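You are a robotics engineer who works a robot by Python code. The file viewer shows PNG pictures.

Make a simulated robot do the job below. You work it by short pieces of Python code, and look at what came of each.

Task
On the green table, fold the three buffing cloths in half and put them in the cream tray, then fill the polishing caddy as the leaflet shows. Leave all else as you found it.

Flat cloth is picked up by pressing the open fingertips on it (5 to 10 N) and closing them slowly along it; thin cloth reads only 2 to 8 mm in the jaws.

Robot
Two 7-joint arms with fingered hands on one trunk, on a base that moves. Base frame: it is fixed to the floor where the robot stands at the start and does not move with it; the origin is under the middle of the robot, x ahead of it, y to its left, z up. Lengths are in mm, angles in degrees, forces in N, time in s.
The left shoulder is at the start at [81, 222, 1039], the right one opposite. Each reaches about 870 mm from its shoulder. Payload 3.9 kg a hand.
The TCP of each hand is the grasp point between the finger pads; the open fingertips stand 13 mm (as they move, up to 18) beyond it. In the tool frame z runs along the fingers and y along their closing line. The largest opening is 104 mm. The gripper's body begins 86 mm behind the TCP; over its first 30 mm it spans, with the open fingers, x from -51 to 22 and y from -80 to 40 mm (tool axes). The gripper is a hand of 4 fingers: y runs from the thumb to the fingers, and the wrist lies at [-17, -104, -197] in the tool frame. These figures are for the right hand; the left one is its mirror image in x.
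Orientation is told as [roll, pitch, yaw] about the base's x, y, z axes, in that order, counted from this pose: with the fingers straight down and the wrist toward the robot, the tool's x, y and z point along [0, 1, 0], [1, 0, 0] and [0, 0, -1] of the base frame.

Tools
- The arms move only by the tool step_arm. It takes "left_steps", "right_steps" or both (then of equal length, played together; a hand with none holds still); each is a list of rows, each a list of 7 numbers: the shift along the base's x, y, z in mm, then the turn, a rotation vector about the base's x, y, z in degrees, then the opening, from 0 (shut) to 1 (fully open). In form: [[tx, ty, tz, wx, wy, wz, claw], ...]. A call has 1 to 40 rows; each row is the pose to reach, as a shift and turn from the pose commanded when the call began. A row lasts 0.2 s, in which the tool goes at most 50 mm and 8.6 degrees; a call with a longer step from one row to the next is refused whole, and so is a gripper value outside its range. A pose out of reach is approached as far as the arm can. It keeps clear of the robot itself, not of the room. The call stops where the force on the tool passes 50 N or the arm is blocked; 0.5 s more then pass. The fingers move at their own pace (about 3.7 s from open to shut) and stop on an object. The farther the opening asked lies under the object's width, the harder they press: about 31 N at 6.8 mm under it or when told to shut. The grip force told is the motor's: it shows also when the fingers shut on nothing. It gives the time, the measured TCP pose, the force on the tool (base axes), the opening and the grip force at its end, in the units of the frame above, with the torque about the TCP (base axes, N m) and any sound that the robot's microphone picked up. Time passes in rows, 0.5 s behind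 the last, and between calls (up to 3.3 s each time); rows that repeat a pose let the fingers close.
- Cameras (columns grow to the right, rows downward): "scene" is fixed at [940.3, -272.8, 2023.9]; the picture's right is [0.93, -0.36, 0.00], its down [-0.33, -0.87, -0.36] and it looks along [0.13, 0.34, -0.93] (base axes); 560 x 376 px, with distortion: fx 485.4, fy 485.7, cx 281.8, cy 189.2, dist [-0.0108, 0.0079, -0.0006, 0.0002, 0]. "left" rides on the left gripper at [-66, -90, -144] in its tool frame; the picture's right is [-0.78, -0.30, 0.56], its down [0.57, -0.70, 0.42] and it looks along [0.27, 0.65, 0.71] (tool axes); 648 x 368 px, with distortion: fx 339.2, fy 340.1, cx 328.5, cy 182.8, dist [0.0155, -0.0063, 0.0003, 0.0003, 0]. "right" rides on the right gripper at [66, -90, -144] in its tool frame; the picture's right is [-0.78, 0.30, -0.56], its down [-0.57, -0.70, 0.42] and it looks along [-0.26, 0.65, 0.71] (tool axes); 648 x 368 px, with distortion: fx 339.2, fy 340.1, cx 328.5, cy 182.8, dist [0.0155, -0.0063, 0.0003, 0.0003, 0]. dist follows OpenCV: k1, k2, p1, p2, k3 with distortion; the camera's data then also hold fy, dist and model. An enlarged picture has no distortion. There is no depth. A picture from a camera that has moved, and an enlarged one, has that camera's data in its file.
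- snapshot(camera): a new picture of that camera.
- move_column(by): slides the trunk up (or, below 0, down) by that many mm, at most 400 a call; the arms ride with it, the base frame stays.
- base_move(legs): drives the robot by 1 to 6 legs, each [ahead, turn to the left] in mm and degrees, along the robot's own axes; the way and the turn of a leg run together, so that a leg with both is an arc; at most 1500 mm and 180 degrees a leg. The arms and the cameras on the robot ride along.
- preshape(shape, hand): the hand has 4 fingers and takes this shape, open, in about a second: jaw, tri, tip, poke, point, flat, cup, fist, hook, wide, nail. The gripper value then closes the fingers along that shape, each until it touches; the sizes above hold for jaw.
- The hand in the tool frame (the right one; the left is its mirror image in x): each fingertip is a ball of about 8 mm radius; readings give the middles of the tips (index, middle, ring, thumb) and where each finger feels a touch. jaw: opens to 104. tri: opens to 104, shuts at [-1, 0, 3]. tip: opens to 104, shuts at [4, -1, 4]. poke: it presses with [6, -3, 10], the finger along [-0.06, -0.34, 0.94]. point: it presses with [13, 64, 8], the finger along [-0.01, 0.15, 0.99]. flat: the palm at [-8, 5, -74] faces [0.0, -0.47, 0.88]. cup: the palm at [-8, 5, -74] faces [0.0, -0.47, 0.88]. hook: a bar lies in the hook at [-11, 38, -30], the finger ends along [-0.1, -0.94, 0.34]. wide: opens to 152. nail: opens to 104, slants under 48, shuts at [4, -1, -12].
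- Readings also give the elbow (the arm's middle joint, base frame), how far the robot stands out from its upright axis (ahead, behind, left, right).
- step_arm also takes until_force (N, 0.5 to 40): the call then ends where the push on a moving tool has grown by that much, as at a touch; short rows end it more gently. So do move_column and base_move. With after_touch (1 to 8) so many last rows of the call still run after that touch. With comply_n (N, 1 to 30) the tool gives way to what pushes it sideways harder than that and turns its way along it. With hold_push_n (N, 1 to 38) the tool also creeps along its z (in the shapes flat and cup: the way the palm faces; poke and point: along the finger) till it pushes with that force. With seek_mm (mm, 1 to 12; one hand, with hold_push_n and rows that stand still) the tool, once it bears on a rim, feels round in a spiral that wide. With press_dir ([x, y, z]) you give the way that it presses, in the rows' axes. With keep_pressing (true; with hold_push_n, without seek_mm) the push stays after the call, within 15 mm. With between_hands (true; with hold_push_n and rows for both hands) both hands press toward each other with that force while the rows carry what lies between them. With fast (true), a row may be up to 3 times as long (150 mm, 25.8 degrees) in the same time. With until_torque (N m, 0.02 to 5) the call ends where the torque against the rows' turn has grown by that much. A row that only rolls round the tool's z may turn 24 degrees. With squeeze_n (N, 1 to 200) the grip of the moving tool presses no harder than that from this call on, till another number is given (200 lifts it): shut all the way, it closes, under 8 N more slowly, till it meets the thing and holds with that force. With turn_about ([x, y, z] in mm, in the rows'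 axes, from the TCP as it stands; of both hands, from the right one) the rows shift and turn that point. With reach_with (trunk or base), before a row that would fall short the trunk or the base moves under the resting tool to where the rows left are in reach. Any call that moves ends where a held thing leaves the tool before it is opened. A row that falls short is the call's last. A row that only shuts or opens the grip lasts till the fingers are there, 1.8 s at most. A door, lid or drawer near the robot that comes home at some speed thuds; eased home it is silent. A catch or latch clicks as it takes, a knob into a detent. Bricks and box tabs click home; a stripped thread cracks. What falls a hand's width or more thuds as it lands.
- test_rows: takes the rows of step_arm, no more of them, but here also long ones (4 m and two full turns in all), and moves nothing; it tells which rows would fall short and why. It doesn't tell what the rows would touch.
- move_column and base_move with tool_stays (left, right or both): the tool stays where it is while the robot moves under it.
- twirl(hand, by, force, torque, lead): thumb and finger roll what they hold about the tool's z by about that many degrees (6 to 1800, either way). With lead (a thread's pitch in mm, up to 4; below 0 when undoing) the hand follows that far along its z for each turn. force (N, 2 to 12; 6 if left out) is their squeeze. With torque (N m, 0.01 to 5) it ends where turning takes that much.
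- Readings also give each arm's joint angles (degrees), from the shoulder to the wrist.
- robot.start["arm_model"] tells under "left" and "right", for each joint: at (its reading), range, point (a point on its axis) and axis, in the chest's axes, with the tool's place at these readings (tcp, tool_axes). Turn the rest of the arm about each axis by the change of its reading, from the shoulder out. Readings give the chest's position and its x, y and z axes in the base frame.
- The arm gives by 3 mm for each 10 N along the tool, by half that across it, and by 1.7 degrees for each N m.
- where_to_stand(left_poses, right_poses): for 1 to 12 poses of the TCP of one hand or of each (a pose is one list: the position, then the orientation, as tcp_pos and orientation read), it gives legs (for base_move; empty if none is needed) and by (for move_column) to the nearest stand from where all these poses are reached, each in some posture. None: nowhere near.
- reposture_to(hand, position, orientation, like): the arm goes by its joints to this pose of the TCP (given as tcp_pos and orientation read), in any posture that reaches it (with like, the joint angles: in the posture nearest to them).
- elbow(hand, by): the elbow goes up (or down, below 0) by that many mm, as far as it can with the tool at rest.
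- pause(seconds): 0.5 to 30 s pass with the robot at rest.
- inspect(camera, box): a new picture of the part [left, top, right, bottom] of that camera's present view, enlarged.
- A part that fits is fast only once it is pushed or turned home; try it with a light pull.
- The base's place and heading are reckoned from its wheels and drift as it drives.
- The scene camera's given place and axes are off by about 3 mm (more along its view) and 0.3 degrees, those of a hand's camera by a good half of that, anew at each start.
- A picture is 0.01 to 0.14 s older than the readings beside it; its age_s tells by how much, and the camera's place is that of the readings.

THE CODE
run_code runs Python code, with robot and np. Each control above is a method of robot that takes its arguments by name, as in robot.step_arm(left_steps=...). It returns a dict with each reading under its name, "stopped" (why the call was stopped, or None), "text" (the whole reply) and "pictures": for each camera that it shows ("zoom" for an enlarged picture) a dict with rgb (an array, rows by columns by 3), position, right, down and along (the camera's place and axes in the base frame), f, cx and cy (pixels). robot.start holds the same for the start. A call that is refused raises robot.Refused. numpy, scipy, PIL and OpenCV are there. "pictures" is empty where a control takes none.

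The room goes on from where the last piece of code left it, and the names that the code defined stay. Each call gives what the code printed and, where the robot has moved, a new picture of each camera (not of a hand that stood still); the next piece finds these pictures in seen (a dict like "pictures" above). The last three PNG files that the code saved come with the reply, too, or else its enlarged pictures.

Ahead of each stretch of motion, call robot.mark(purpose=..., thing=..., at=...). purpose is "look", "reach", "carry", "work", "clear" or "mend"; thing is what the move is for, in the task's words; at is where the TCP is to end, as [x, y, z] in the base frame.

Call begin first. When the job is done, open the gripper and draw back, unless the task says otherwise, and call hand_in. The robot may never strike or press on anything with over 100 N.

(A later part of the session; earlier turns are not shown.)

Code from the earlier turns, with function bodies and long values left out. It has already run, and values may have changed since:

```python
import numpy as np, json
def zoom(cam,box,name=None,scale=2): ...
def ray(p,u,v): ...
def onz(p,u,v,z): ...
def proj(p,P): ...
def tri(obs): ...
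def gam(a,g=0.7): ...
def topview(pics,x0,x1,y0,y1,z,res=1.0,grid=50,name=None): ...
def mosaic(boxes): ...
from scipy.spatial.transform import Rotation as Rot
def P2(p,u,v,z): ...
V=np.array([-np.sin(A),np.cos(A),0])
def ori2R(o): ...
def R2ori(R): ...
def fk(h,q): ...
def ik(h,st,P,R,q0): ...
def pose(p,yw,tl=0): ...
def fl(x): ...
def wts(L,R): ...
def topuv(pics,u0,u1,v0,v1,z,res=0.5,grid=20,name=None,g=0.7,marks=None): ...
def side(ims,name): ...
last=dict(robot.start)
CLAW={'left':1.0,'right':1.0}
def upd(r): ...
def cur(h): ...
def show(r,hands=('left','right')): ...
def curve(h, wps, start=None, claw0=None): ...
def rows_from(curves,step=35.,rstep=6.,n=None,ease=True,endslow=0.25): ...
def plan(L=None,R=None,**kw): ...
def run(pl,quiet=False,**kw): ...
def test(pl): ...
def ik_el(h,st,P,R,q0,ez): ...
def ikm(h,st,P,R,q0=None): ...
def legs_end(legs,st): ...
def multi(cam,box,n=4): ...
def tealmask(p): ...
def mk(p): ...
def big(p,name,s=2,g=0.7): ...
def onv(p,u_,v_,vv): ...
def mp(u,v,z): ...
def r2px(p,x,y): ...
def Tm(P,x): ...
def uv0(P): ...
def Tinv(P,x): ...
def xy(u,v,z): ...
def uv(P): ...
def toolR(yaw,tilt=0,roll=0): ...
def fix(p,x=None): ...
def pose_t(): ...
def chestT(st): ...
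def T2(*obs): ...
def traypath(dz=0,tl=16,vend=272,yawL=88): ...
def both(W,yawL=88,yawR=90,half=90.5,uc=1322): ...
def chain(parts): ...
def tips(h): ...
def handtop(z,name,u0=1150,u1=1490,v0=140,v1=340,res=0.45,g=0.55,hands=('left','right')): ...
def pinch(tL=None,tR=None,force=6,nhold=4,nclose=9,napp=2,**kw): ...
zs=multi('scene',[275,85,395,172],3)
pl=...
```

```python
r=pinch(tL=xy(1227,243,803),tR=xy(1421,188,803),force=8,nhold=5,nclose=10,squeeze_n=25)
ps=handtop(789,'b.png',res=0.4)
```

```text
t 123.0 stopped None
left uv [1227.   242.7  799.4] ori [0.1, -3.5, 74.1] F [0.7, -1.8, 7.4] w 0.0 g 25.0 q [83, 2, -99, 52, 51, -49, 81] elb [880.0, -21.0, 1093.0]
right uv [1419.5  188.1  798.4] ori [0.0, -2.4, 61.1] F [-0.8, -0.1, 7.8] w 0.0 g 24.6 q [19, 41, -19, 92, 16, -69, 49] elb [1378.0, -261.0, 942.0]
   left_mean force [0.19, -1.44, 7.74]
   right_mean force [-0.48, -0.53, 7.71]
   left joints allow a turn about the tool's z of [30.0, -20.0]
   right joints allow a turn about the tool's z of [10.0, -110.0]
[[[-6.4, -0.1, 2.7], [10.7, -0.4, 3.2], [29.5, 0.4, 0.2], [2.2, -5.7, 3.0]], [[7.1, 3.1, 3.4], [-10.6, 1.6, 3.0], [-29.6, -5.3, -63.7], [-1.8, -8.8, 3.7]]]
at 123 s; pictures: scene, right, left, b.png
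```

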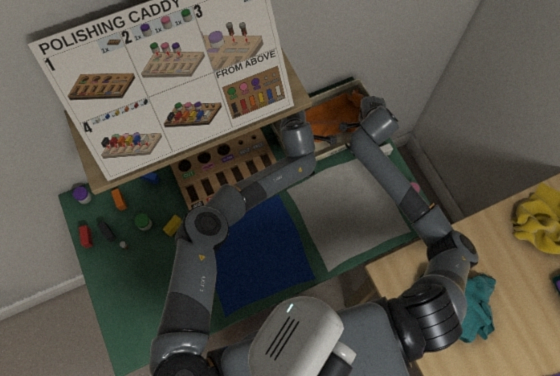

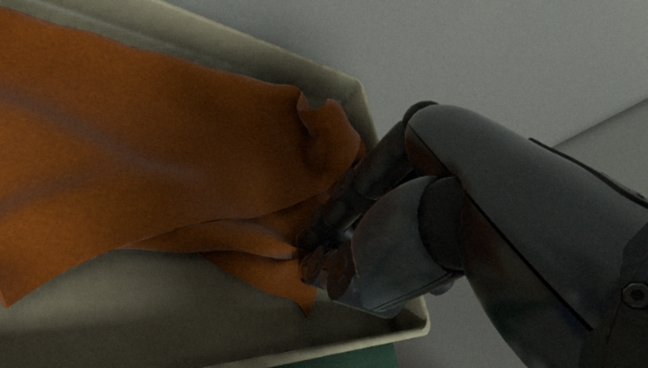

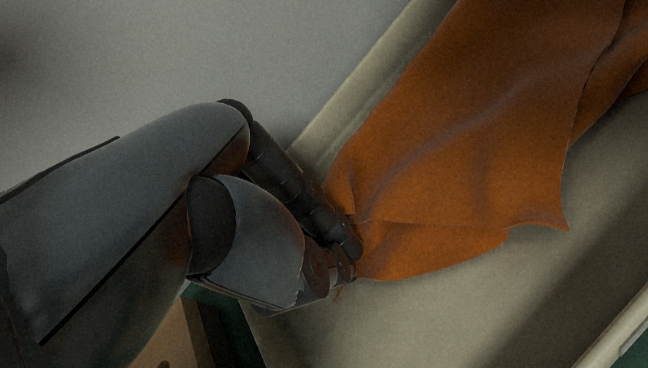

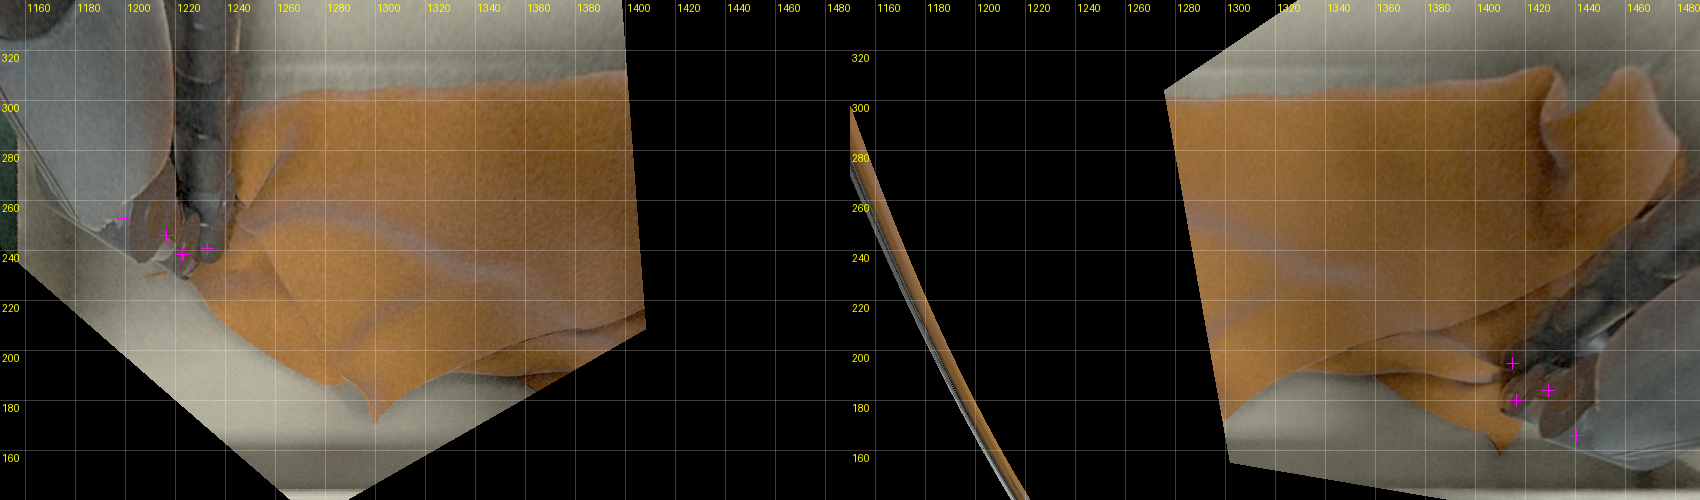

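```python
r=run(plan(L=[(xy(1226,235,825),toolR(75,6),0),(xy(1222,205,875),toolR(84,16),0)],R=[(xy(1419,190,824),toolR(64,6),0),(xy(1418,200,873),toolR(84,16),0)],step=14))
zs=multi('scene',[275,85,395,172],3)
im=topuv([zs],1150,1490,120,340,791,0.3,20,'a.png',g=0.6)
print(r['left_fingertips'],r['right_fingertips'])
```

```text
t 125.1 stopped None
left uv [1222.3  206.2  869.8] ori [0.0, -15.6, 87.0] F [0.2, -0.3, -0.6] w 0.0 g 3.1 q [88, 9, -98, 75, 36, -71, 108] elb [857.0, -5.0, 1127.0]
right uv [1419.2  200.2  867.5] ori [0.2, -15.5, 86.8] F [0.1, -0.8, -0.3] w 0.0 g 24.9 q [13, 51, -13, 102, 34, -50, 25] elb [1416.0, -300.0, 970.0]
   left joints allow a turn about the tool's z of [70.0, -40.0]
   right joints allow a turn about the tool's z of [20.0, -180.0]
[[-7.2, 5.1, 3.2], [11.0, 3.0, 3.5], [29.8, 3.4, -0.2], [1.8, -6.0, 2.6]] [[7.1, 3.1, 3.4], [-10.6, 1.6, 3.0], [-29.6, -5.3, -63.7], [-2.4, -8.9, 1.8]]
at 125 s; pictures: scene, right, left, a.png
```

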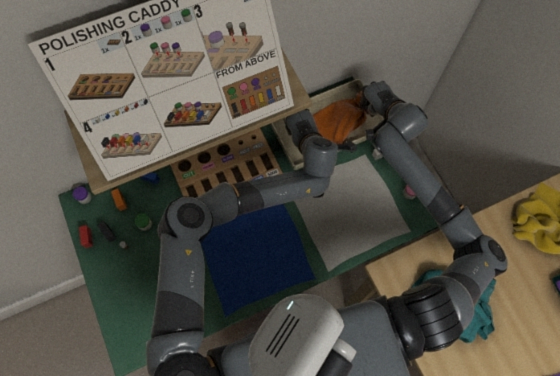

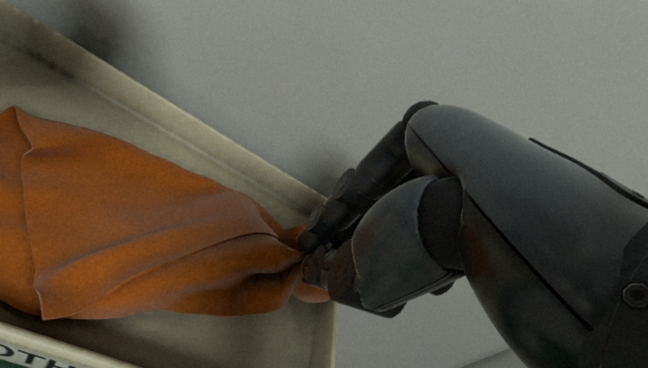

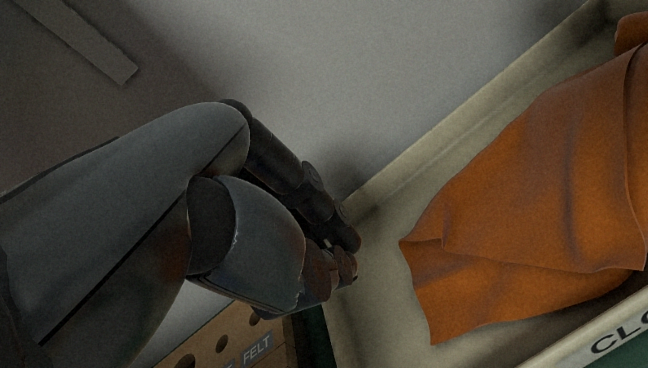

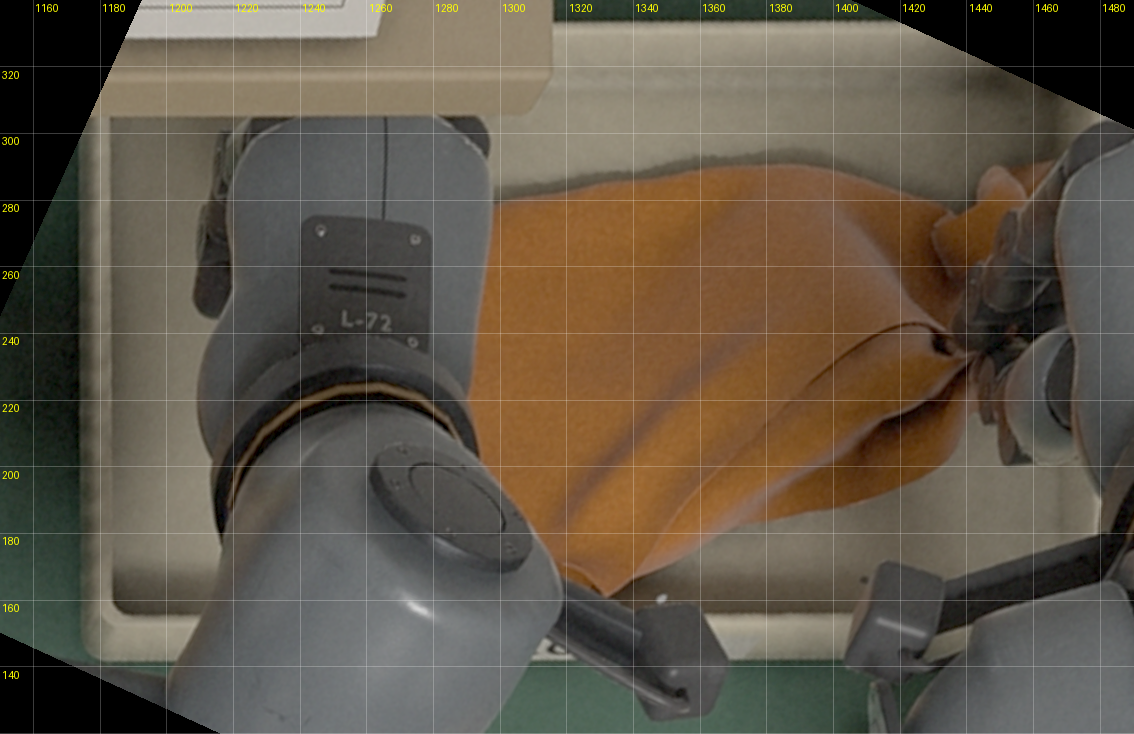

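```python
ps=handtop(789,'b.png',res=0.4)
zl_=zoom('left',[370,170,648,368],'c.png',scale=1.8)
```

```text
at 125 s; pictures: b.png, c.png
```

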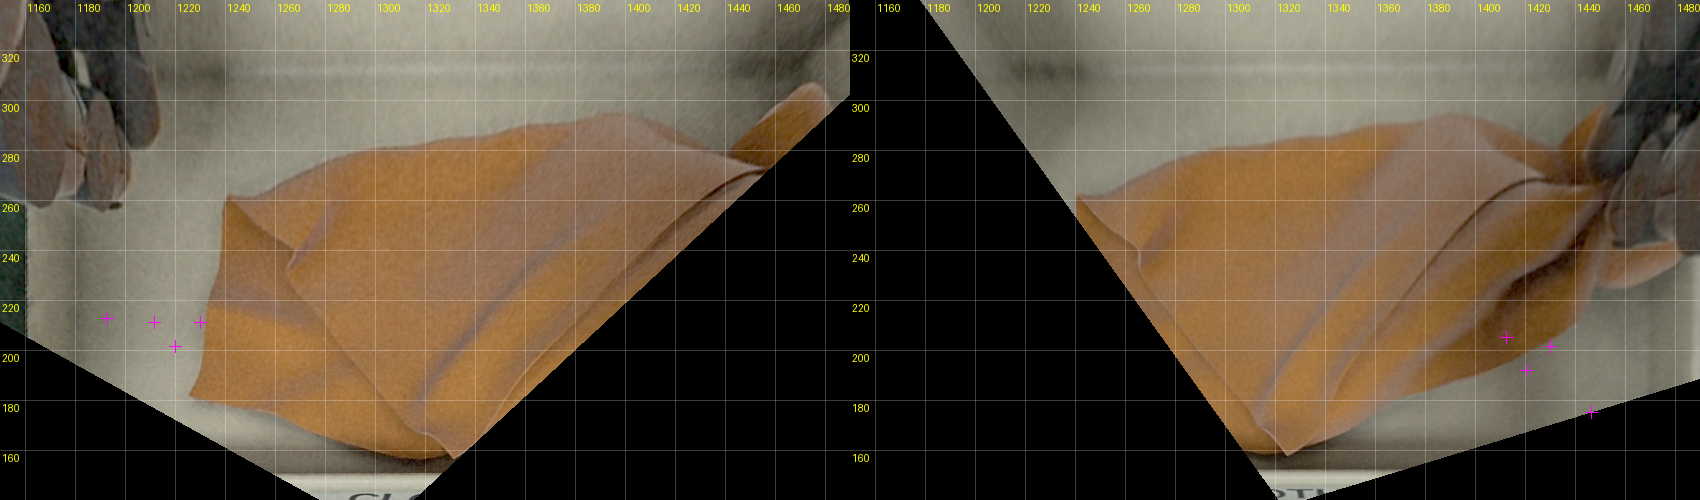

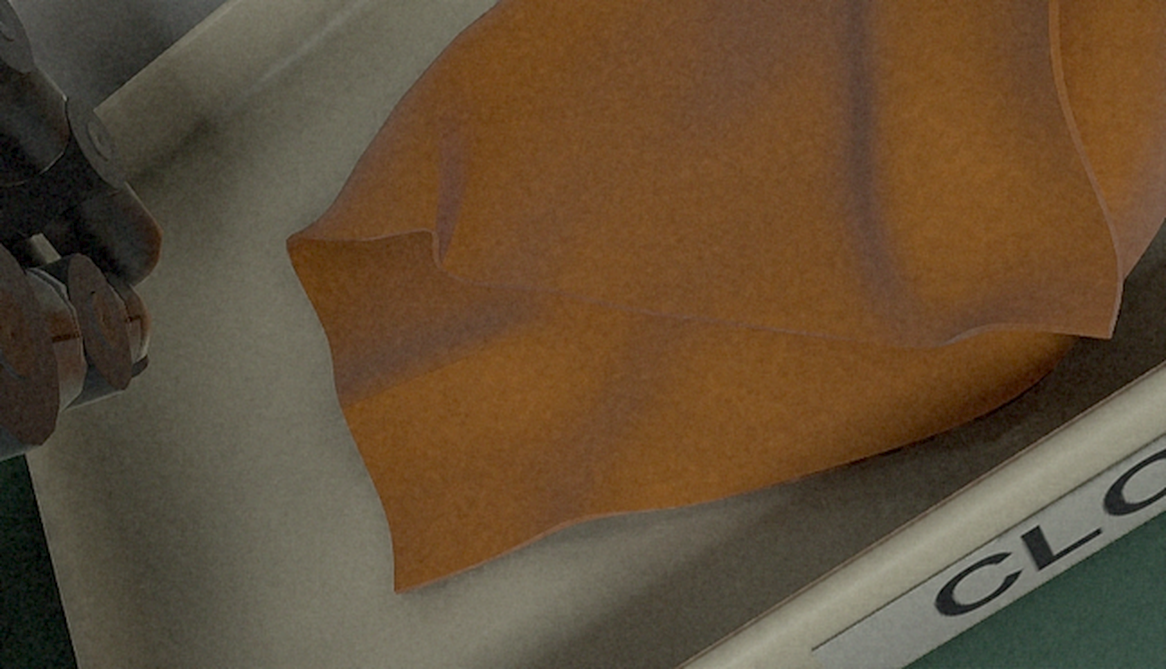

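```python
pl=chain([([(xy(1240,206,835),toolR(87,5),0.3),(xy(1246,208,812),toolR(88,0.5),0.35)],None,dict(n=8))])
test(pl); r=run(pl); ps=handtop(789,'b.png',res=0.4,hands=('left',)); print(tips('left'))
```

```text
8 rows: every row is in reach
left fingertips at the last pose, as now bent (base frame): [[1272.0, 303.0, 809.0], [1254.0, 301.0, 809.0], [1235.0, 301.0, 812.0], [1264.0, 292.0, 810.0]]
t 127.0 stopped None
left uv [1245.6  207.6  811.8] ori [-0.1, -0.8, 91.1] F [-0.2, -0.3, -0.1] w 34.1 g 0.1 q [85, -6, -96, 48, 54, -64, 94] elb [915.0, -41.0, 1098.0]
   left joints allow a turn about the tool's z of [60.0, -10.0]
[[1254.7  232.7  808.6]
 [1235.2  234.7  808.2]
 [1214.8  234.5  811.9]
 [1244.4  181.4  809. ]]
at 127 s; pictures: scene, left, b.png
```

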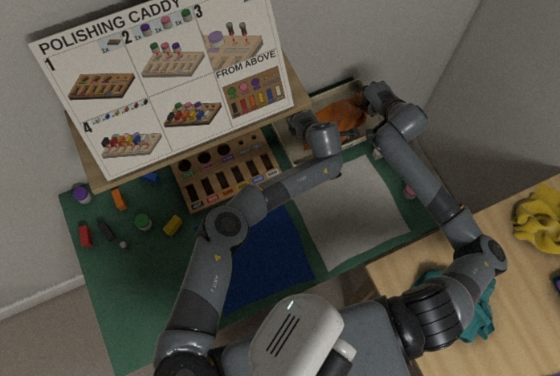

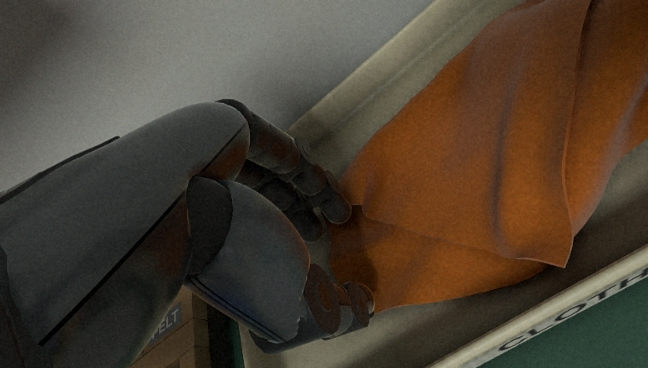

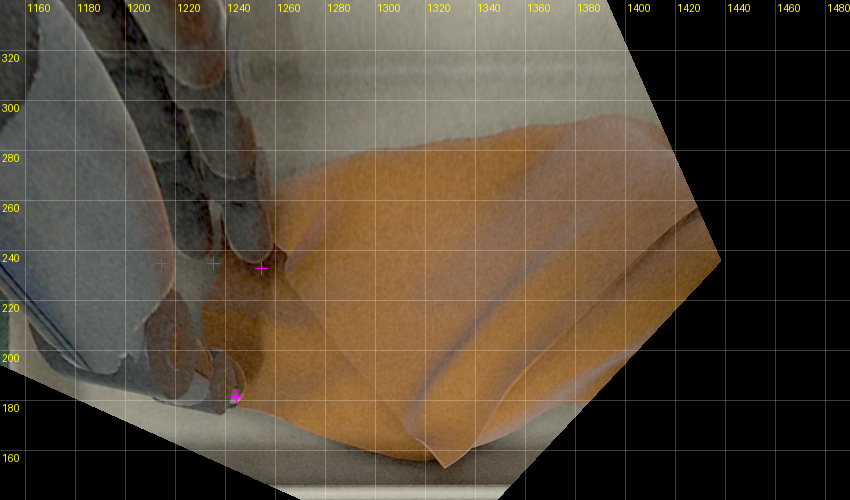

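```python
def press(tL=None,tR=None,force=8,nhold=5,napp=2,**kw):
    pl={}; T0={}
    for h,t in(('left',tL),('right',tR)):
        if t is None: continue
        T0[h]=(np.array(last[h+'_torque']),np.array(last[h+'_wrist_force']))
        p,Rc=cur(h); d=np.array(t)-p; c=CLAW[h]
        rows=[list(d*f)+[0,0,0,c] for f in np.sin(np.linspace(0,np.pi/2,napp+1))[1:]]+[list(d)+[0,0,0,c]]*nhold
        pl[h+'_steps']=[fl(x) for x in rows]
    r=run(pl,hold_push_n=force,keep_pressing=True,**kw)
    for h in T0:
        p,Rc=cur(h); T=Rc.T@(np.array(r[h+'_torque'])-T0[h][0]); F=Rc.T@(np.array(r[h+'_wrist_force'])-T0[h][1])
        print(h,'tool F',F.round(1),'T',T.round(2),'load centre x,y',round(-1000*T[1]/F[2],1),round(1000*T[0]/F[2],1),r[h+'_fingertips'])
    return r
r=press(tL=xy(1248,209.5,802)); print(r['text'][:900])
```

```text
t 128.7 stopped None
left uv [1248.   209.7  798.8] ori [-0.2, -0.7, 91.1] F [-0.7, -1.0, 9.1] w 37.2 g 0.0 q [84, -9, -97, 42, 54, -62, 92] elb [926.0, -52.0, 1086.0]
   left_mean force [-0.31, -0.99, 8.8]
   left_still pressing with 8
   right_mean force [-0.17, -0.65, -0.15]
   left joints allow a turn about the tool's z of [60.0, 0.0]
left tool F [ 0.5 -0.6 -9.2] T [ 0.24  0.09 -0.01] load centre x,y 10.3 -25.9 [[-8.5, 25.4, 4.1], [11.3, 26.7, 4.0], [31.7, 25.9, 0.2], [0.7, -26.8, 3.3]]
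clock: 128.7
left_tcp_pos: [1267.5, 300.2, 798.8]
left_orientation: [-0.2, -0.7, 91.1]
left_wrist_force: [-0.7, -1.0, 9.1]
left_mean force: [-0.31, -0.99, 8.8]
left_still pressing with: 8
left_torque: [-0.19, 0.05, -0.01]
left_gripper_width: 37.2
left_grasp_force: 0.0
left_shape: jaw
left_fingertips: [[-8.5, 25.4, 4.1], [11.3, 26.7, 4.0], [31.7, 25.9, 0.2], [0.7, -26.8, 3.3]]
left_joint angles: [83.8, -9.0, -97.1, 42.5, 54.4, -62.0, 92.3]
left_elbow: [958.9, 21.9, 1086.3]
right_tcp_pos: [1438.4, 298.6, 867.7]
right_orientation: [0.3, -15.5, 86.7]
right_wrist_force: [-0.2, -0.7, -0.2]
right_mean force: [-0.17, -0.65, -0.15]
right_torque: [0.09, -0.03, -0.04]
right_gripper_width: 0.0
right_grasp_force: 24.4
right_shape: tri
right_fingertips: [[7.1, 3.1, 3.4], [-10.6, 1.6, 3.0], [-29.6, -5.3, -63.7], [-2.4, -8.9, 1.8]]
right_joint angles: [13.2, 51.2, -12.8, 101.5, 34.1, -50.2, 25.0]
right_
at 129 s; pictures: scene, left
```

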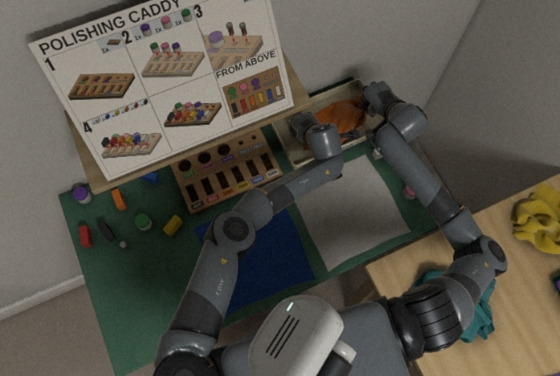

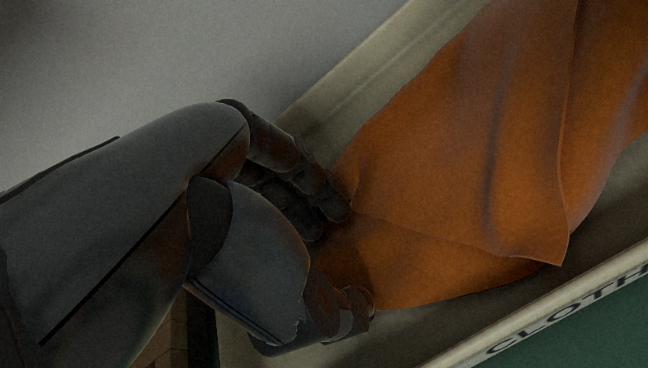

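```python
TB={'left':(np.array([0.05,0.0,0.0]),np.array([-0.2,-0.3,-0.1]))}
TB['left']=(np.array(r['left_torque'])-cur('left')[1]@np.array([0.24,0.09,-0.01]),TB['left'][1])
def balance(h):
    p,Rc=cur(h); T=Rc.T@(np.array(last[h+'_torque'])-TB[h][0]); F=Rc.T@(np.array(last[h+'_wrist_force'])-TB[h][1])
    x,y=-1000*T[1]/F[2],1000*T[0]/F[2]
    print(h,'tool F',F.round(1),'load centre x,y',round(x,1),round(y,1),last[h+'_fingertips']); return x,y
def lean(d,force=8,n=5):
    pl={}
    for h,a in d.items():
        p,Rc=cur(h); w=Rc[:,0]*(-a)   # +a: fingers lean forward, thumb lower
        pl[h+'_steps']=[fl([0,0,0,*(w*min(1,(i+1)/2)),CLAW[h]]) for i in range(n)]
    r=run(pl,hold_push_n=force,keep_pressing=True)
    return {h:balance(h) for h in d}
print(R2ori(Rot.from_rotvec(cur('left')[1][:,0]*2.5,degrees=True).as_matrix()@cur('left')[1]))
b=lean({'left':-2.5})
```

```text
[-0.2000838   1.79998477 91.09127183]
t 130.1 stopped None
left uv [1247.8  211.5  799.4] ori [-0.3, 1.1, 91.1] F [-0.5, -0.1, 8.1] w 37.2 g 0.1 q [84, -10, -96, 40, 57, -62, 89] elb [931.0, -55.0, 1086.0]
   left_mean force [-0.78, -0.31, 7.92]
   left_still pressing with 8
   right_mean force [-0.25, -0.64, -0.19]
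   left joints allow a turn about the tool's z of [60.0, 0.0]
left tool F [ 0.3  0.  -8.2] load centre x,y 8.6 26.8 [[-8.7, 25.4, 4.6], [10.9, 25.0, 3.9], [31.7, 25.9, 0.2], [0.2, -27.0, 2.6]]
at 130 s; pictures: scene
```

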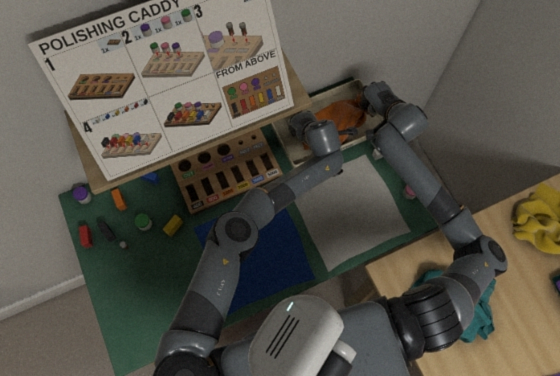

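```python
b=lean({'left':1.2},force=9)
```

```text
t 131.4 stopped None
left uv [1248.1  210.5  799.2] ori [-0.3, -0.1, 91.2] F [-0.7, -0.8, 9.0] w 36.2 g 0.0 q [84, -10, -96, 41, 55, -62, 91] elb [928.0, -53.0, 1086.0]
   left_mean force [-0.65, -0.63, 9.19]
   left_still pressing with 9
   right_mean force [-0.25, -0.63, -0.19]
   left joints allow a turn about the tool's z of [60.0, 0.0]
left tool F [ 0.5 -0.5 -9.1] load centre x,y 4.5 25.2 [[-10.0, 26.4, 3.7], [11.1, 26.9, 4.3], [31.7, 25.9, 0.2], [0.2, -27.0, 2.6]]
at 131 s; pictures: scene
```

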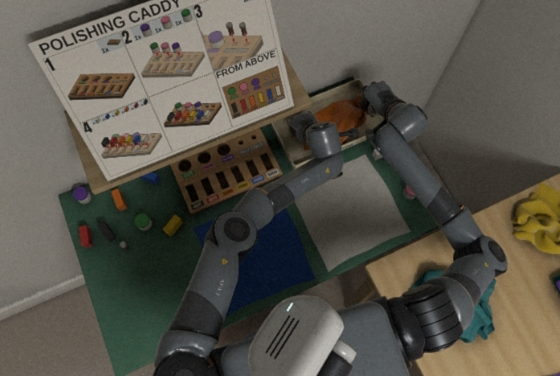

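```python
w=cur('left')[1][:,0]*(-0.55)
rows=[fl([0,0,0,*w,CLAW['left']])]*2+[fl([0,0,0,*w,0])]*9
r=run(dict(left_steps=rows),hold_push_n=9,squeeze_n=200); balance('left')
zl_=zoom('left',[260,150,480,340],'c.png',scale=1.8)
r=run(plan(L=[(xy(1247,210,822),toolR(88,4),0)],step=10)); print(r['left_fingertips'])
zl_=zoom('left',[260,150,520,368],'b.png',scale=1.8)
```

```text
t 135.7 stopped None
left uv [1248.8  208.5  799. ] ori [-0.2, 0.3, 91.1] F [0.4, -0.7, 7.3] w 0.0 g 31.1 q [84, -10, -96, 41, 55, -62, 91] elb [928.0, -54.0, 1086.0]
   left_mean force [0.26, -1.08, 9.07]
   right_mean force [-0.13, -0.66, -0.19]
   left joints allow a turn about the tool's z of [60.0, 0.0]
left tool F [-0.6 -0.5 -7.4] load centre x,y 2.2 -7.0 [[-6.3, 3.7, 4.0], [11.2, 5.0, 4.2], [28.6, 1.8, -0.7], [1.8, -7.6, 3.4]]
t 136.8 stopped None
left uv [1245.6  211.2  817.7] ori [0.0, -4.0, 90.8] F [0.1, -0.4, -0.5] w 0.0 g 30.8 q [85, -5, -97, 51, 50, -65, 97] elb [911.0, -38.0, 1097.0]
   left joints allow a turn about the tool's z of [60.0, -10.0]
[[-6.3, 3.7, 4.0], [11.2, 5.0, 4.2], [28.6, 1.8, -0.7], [1.8, -7.6, 3.4]]
at 137 s; pictures: scene, left, c.png, b.png
```

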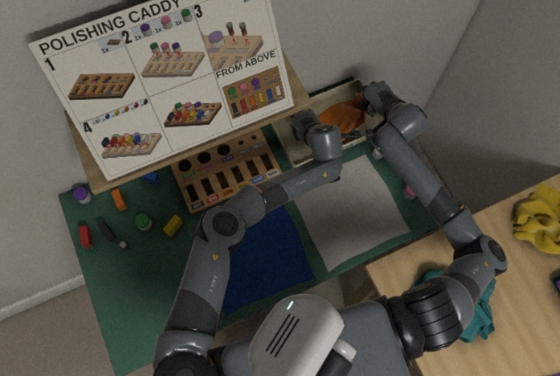

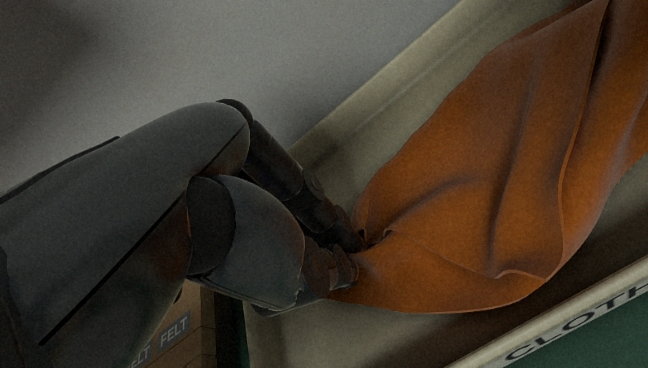

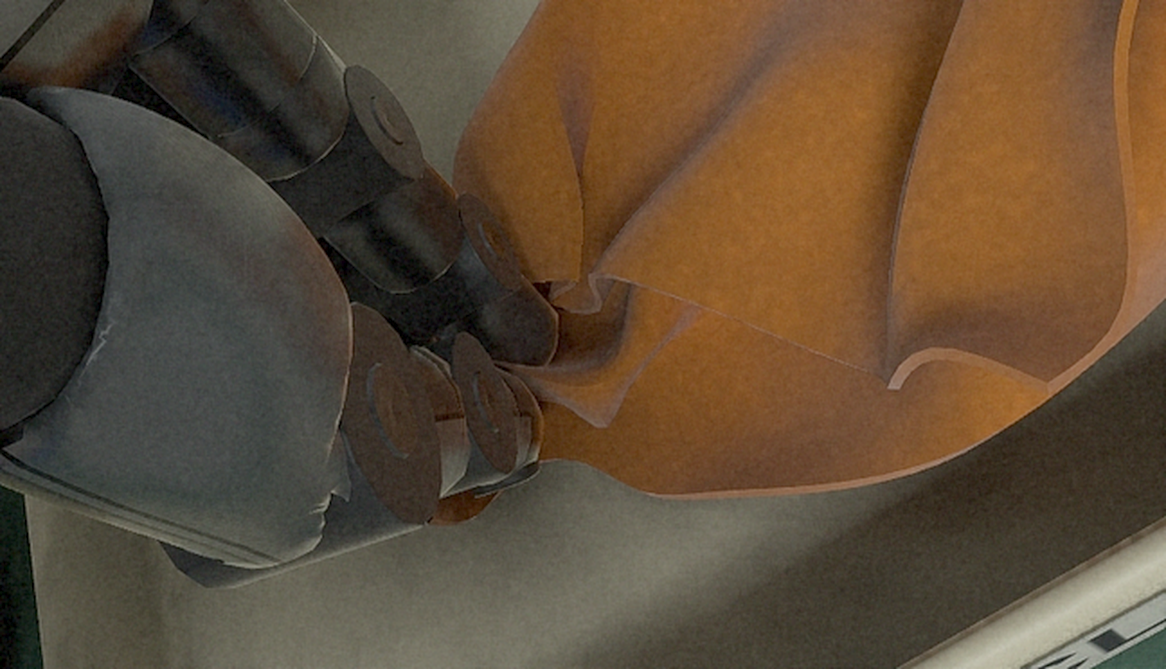

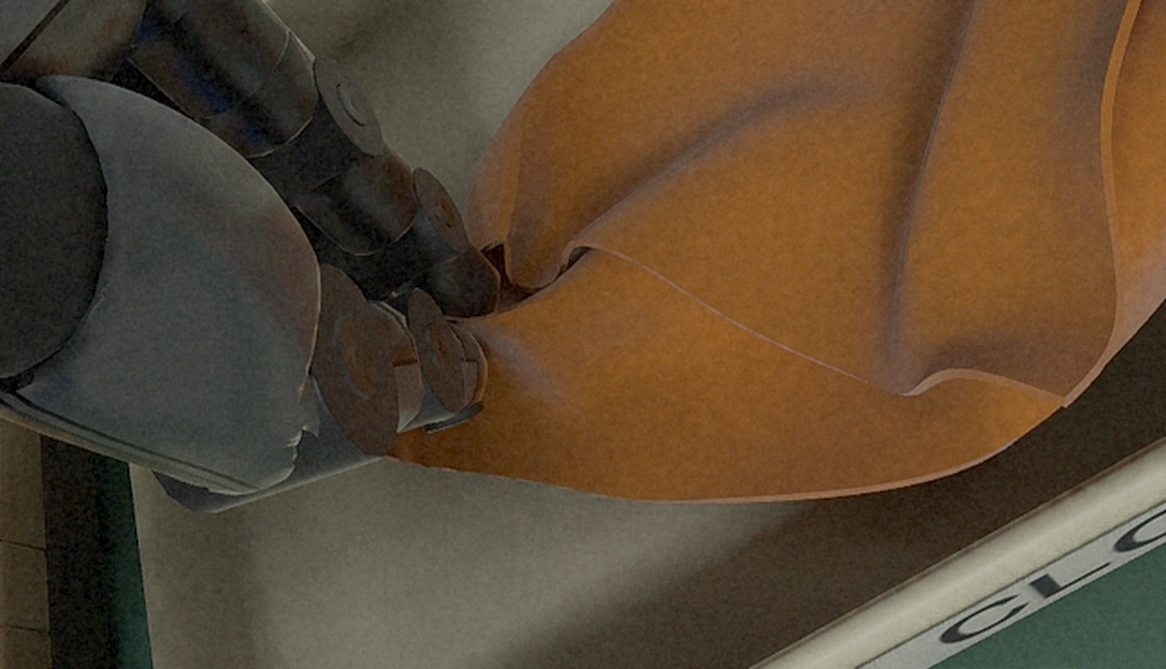

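```python
L=[(xy(1228,195,870),toolR(88,14),0),(xy(1221,130,945),toolR(88,28),0),(xy(1219,95,1045),toolR(88,40),0)]
R=[(xy(1420,195,875),toolR(86,18),0),(xy(1421,130,943),toolR(88,28),0),(xy(1422,95,1043),toolR(90,40),0)]
pl=plan(L=L,R=R,step=16); test(pl)
```

```text
19 rows: every row is in reach
left fingertips at the last pose, as now bent (base frame): [[1252.0, 189.0, 1044.0], [1234.0, 189.0, 1045.0], [1216.0, 184.0, 1046.0], [1243.0, 180.0, 1038.0]]
right fingertips at the last pose, as now bent (base frame): [[1440.0, 199.0, 1042.0], [1458.0, 198.0, 1041.0], [1479.0, 151.0, 1089.0], [1449.0, 189.0, 1036.0]]
at 137 s; pictures: scene
```

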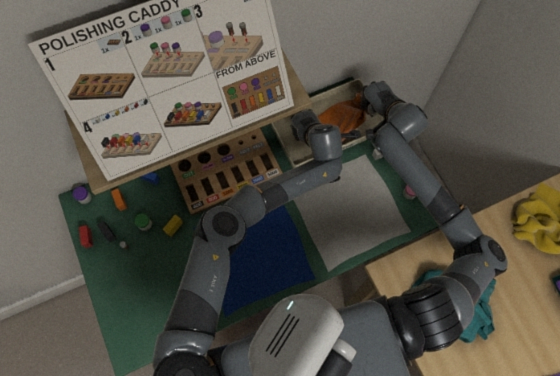

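```python
L=[(xy(1229,195,870),toolR(88,14),0),(xy(1224,130,945),toolR(88,28),0),(xy(1223,100,1045),toolR(88,40),0)]
R=[(xy(1420,195,875),toolR(86,18),0),(xy(1420,130,943),toolR(88,28),0),(xy(1420,100,1043),toolR(90,40),0)]
r=run(plan(L=L,R=R,step=16))
zs=zoom('scene',[260,60,420,200],'a.png')
```

```text
t 141.2 stopped None
left uv [1223.4   99.9 1045.5] ori [0.2, -40.0, 90.9] F [-0.3, -0.6, -0.9] w 0.0 g 30.7 q [104, 11, -94, 100, 30, -105, 119] elb [873.0, -12.0, 1212.0]
right uv [1420.2   99.5 1043. ] ori [-0.1, -40.0, 92.8] F [-0.6, -1.8, -0.1] w 0.0 g 25.2 q [-16, 56, 20, 131, 44, -36, 21] elb [1426.0, -432.0, 993.0]
   left joints allow a turn about the tool's z of [100.0, -40.0]
   right joints allow a turn about the tool's z of [20.0, -20.0]
at 142 s; pictures: scene, right, left, a.png
```

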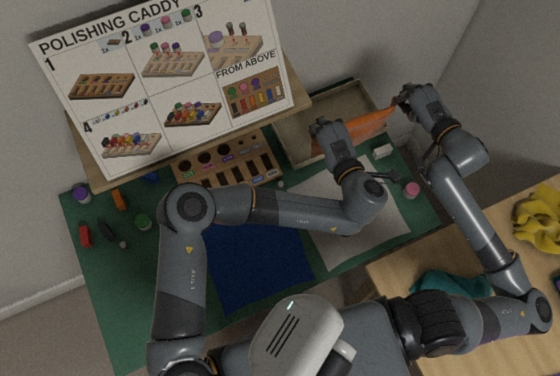

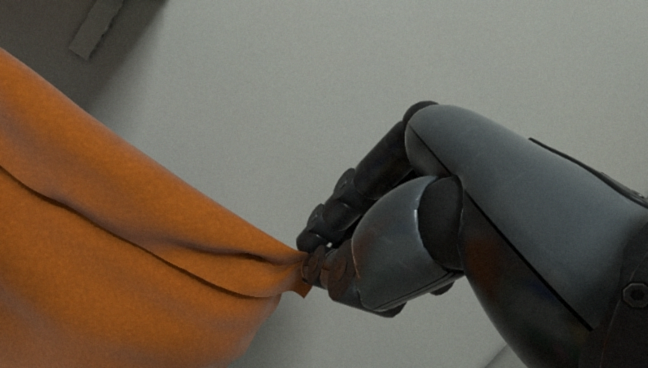

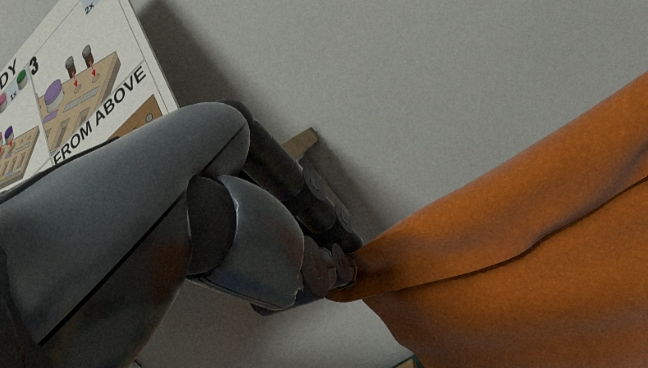

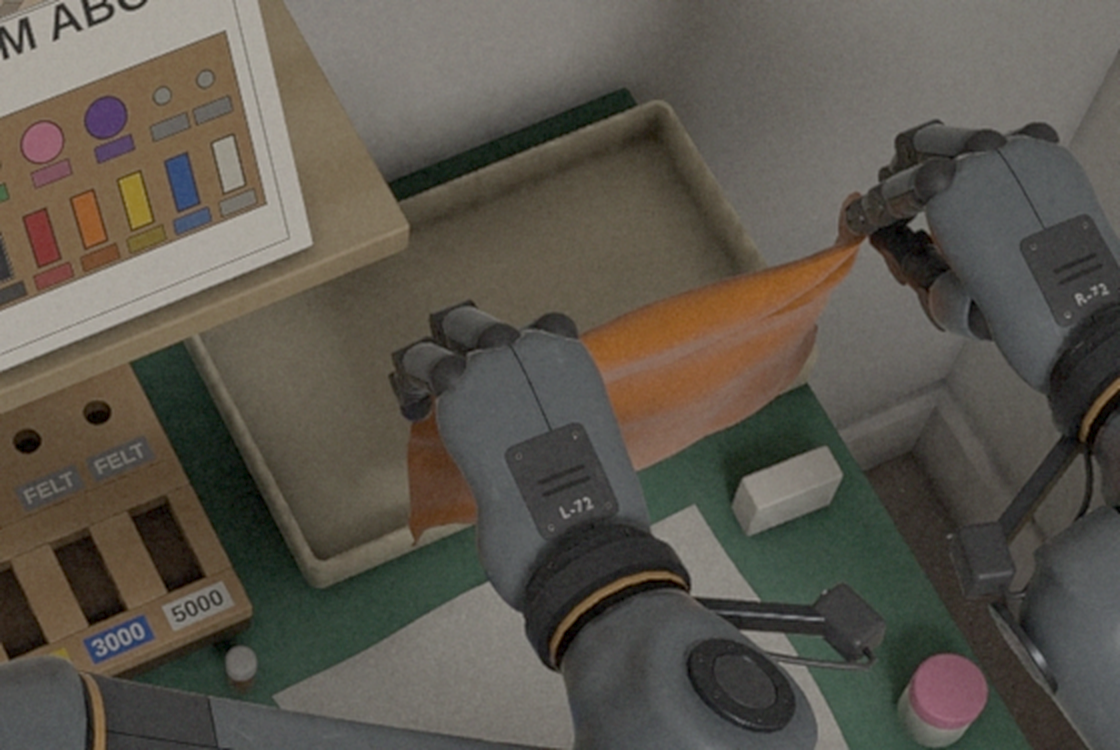

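```python
print(uv0(P2(zs,414,545,835)))
def pair(W,uL=1221,uR=1423,yawL=88,yawR=90,dvR=0,dzL=1.5,dzR=-1.5):
    L=[(xy(uL,v,z+dzL),toolR(yawL,t),c) for v,z,t,c in W]
    R=[(xy(uR,v+dvR,z+dzR),toolR(yawR,t),c) for v,z,t,c in W]
    return L,R
L,R=pair([(112,990,40,0),(175,932,38,0),(280,895,34,0)])
pl=plan(L=L,R=R,step=14); test(pl)
robot.mark(purpose='work',thing='orange buffing cloth',at=fl(xy(1423,195,803)))
r=run(pl)
def trayview(name='a.png',z=790):
    zs=multi('scene',[270,80,400,185],3)
    topuv([zs],1150,1490,70,340,z,0.3,20,name,g=0.6); return zs
zs=trayview()
```

```text
[1223.07119301  127.58148241  835.        ]
20 rows: every row is in reach
left fingertips at the last pose, as now bent (base frame): [[1244.0, 373.0, 894.0], [1226.0, 375.0, 896.0], [1208.0, 369.0, 897.0], [1235.0, 365.0, 890.0]]
right fingertips at the last pose, as now bent (base frame): [[1431.0, 384.0, 892.0], [1449.0, 383.0, 891.0], [1470.0, 341.0, 944.0], [1440.0, 374.0, 887.0]]
t 147.6 stopped None
left uv [1220.8  280.2  895.6] ori [-0.4, -34.2, 91.2] F [0.1, -0.8, -0.7] w 0.0 g 31.3 q [90, 2, -109, 60, 25, -69, 119] elb [886.0, -18.0, 1125.0]
right uv [1423.1  280.8  893.2] ori [-0.1, -34.2, 93.1] F [-0.2, -1.3, 0.0] w 0.0 g 25.3 q [20, 44, -13, 88, 36, -28, 12] elb [1391.0, -261.0, 956.0]
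   left joints allow a turn about the tool's z of [120.0, -20.0]
   right joints allow a turn about the tool's z of [20.0, -10.0]
at 148 s; pictures: scene, right, left, a.png
```

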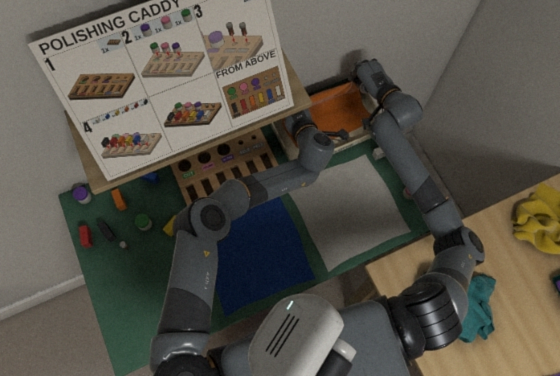

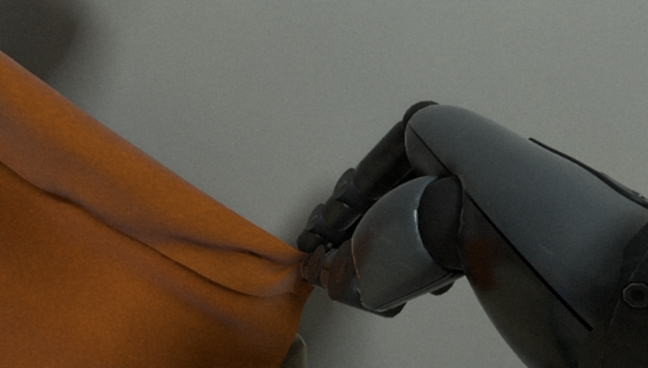

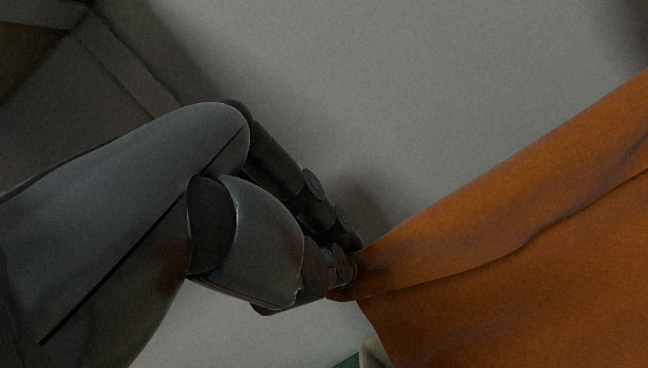

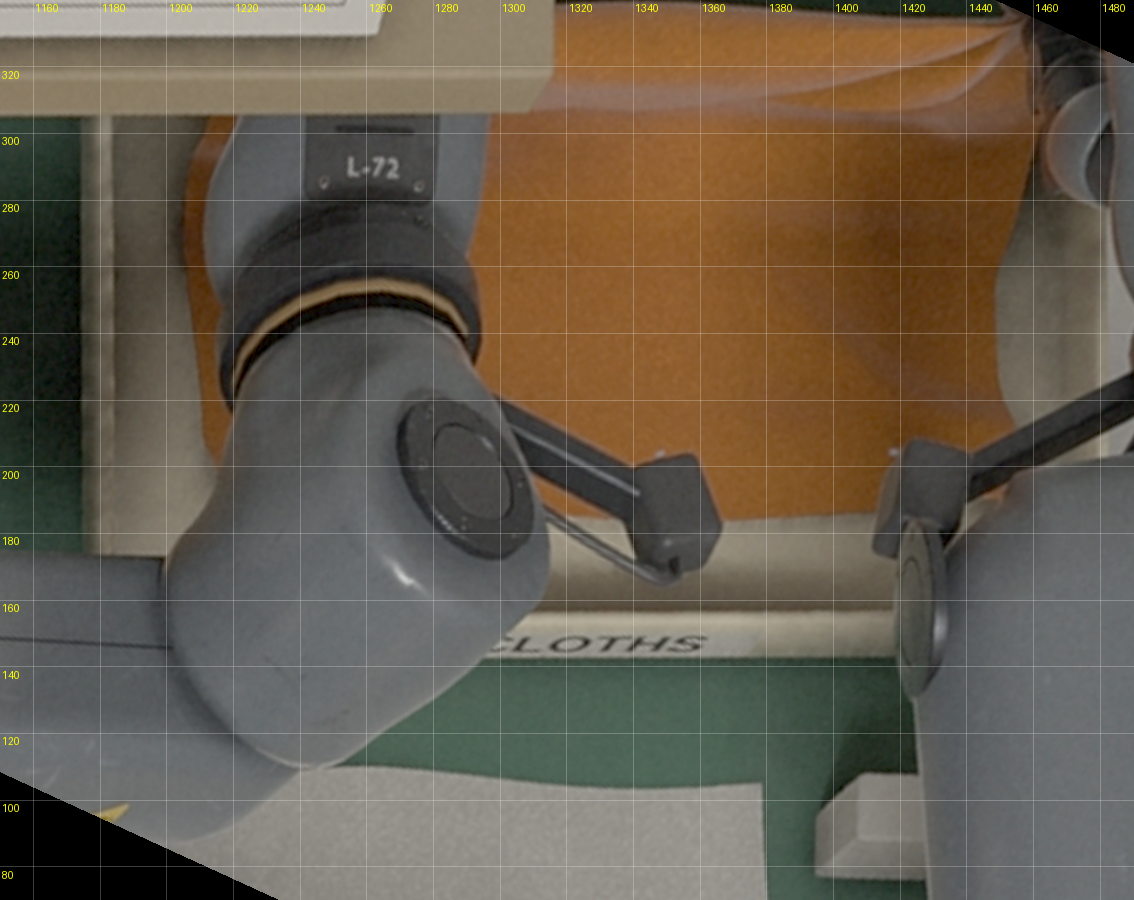

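```python
Lf=fix(seen['left']);Rf=fix(seen['right'])
def onv(p,u_,v_,vv):
    o,w=ray(p,u_,v_); return uv0(o+w*(vv-o@V)/(w@V)).round(1)
print('L flap',[onv(Lf,*q,268) for q in [(330,298),(400,290),(470,273),(530,248),(645,180)]])
print('R flap',[onv(Rf,*q,268) for q in [(2,165),(60,200),(160,258),(245,296),(290,292)]])
print('tri',T2((Lf,1060,496),(Rf,110,394)))
print('top line',[onv(Lf,*q,282) for q in [(370,240),(500,160),(645,70)]])
zoom('left',[300,120,648,368],'a.png',scale=1.8);zoom('right',[0,100,348,368],'b.png',scale=1.8)
```

```text
L flap [array([1207.7,  268. ,  880.2]), array([1238.8,  268. ,  863. ]), array([1271.2,  268. ,  850.9]), array([1300.2,  268. ,  846.2]), array([1353.9,  268. ,  846.8])]
R flap [array([1287.1,  268. ,  851.7]), array([1311.5,  268. ,  850.9]), array([1359.1,  268. ,  850.3]), array([1402.8,  268. ,  855.5]), array([1419.4,  268. ,  870.5])]
tri (array([1302.5,  286. ,  834.5]), [2.0, 2.0])
top line [array([1239.8,  282. ,  887.8]), array([1313.5,  282. ,  884.9]), array([1380.5,  282. ,  882.6])]
at 148 s; pictures: a.png, b.png
```

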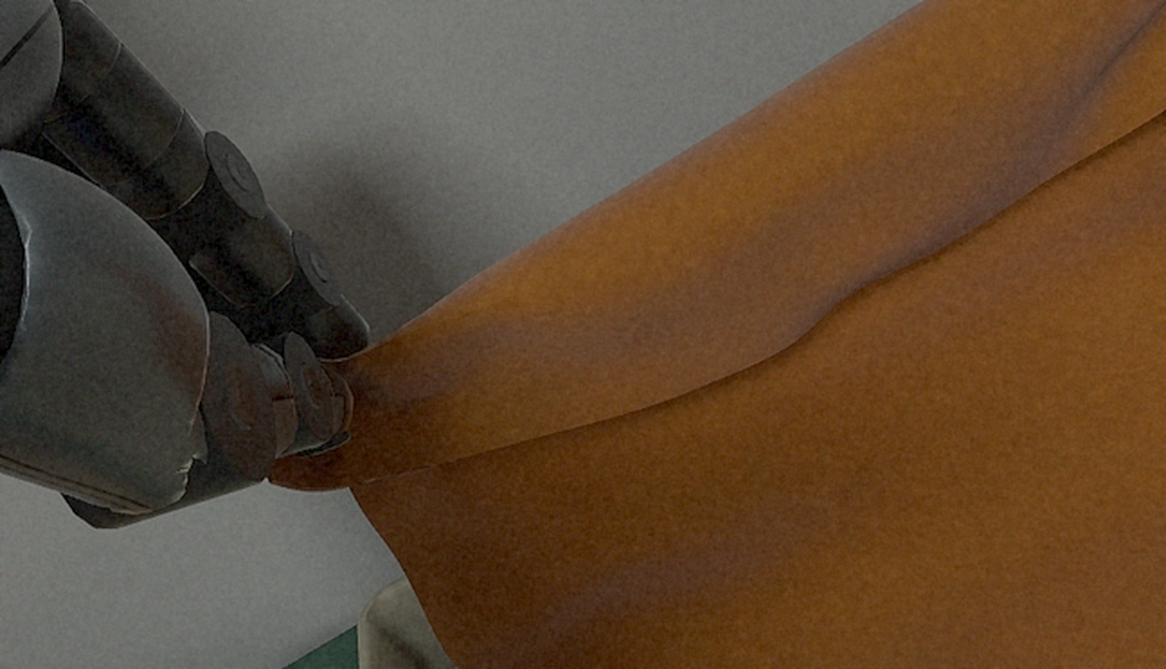

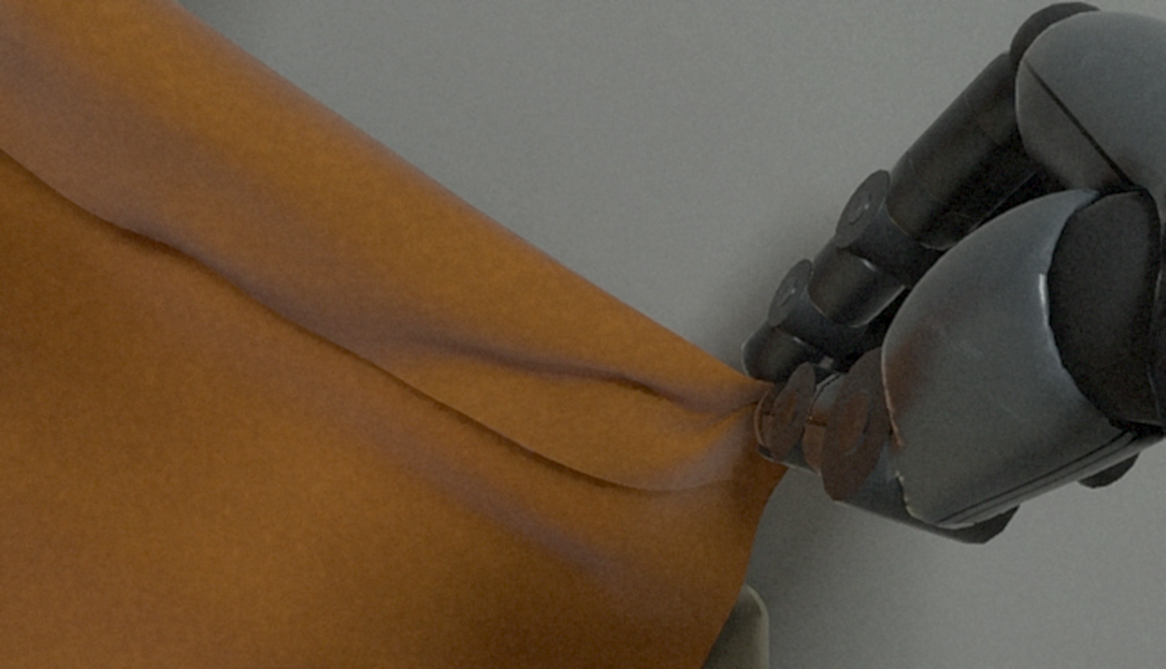

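```python
W=[(252,880,28,0,1223,1426),(212,852,18,0,1225,1431),(213,828,12,0,1226,1434),(225,807,8,0,1226,1434)]
L=[(xy(a,v,z+0.5),toolR(88,t),c) for v,z,t,c,a,b in W]; R=[(xy(b,v,z),toolR(90,t),c) for v,z,t,c,a,b in W]
pl=plan(L=L,R=R,step=11); r=run(pl)
zs=trayview(); ps=handtop(791,'b.png',res=0.4)
```

```text
t 151.2 stopped None
left uv [1227.2  224.5  807.5] ori [0.1, -7.8, 90.8] F [2.1, -0.6, 0.0] w 0.0 g 30.8 q [85, -1, -101, 55, 46, -63, 102] elb [895.0, -28.0, 1098.0]
right uv [1433.3  225.   806.8] ori [0.3, -8.0, 93.0] F [-2.1, -0.4, 0.2] w 0.0 g 25.7 q [23, 50, -20, 85, 48, -48, 9] elb [1409.0, -254.0, 980.0]
   left joints allow a turn about the tool's z of [60.0, -10.0]
   right joints allow a turn about the tool's z of [30.0, -70.0]
at 151 s; pictures: scene, right, left, a.png, b.png
```

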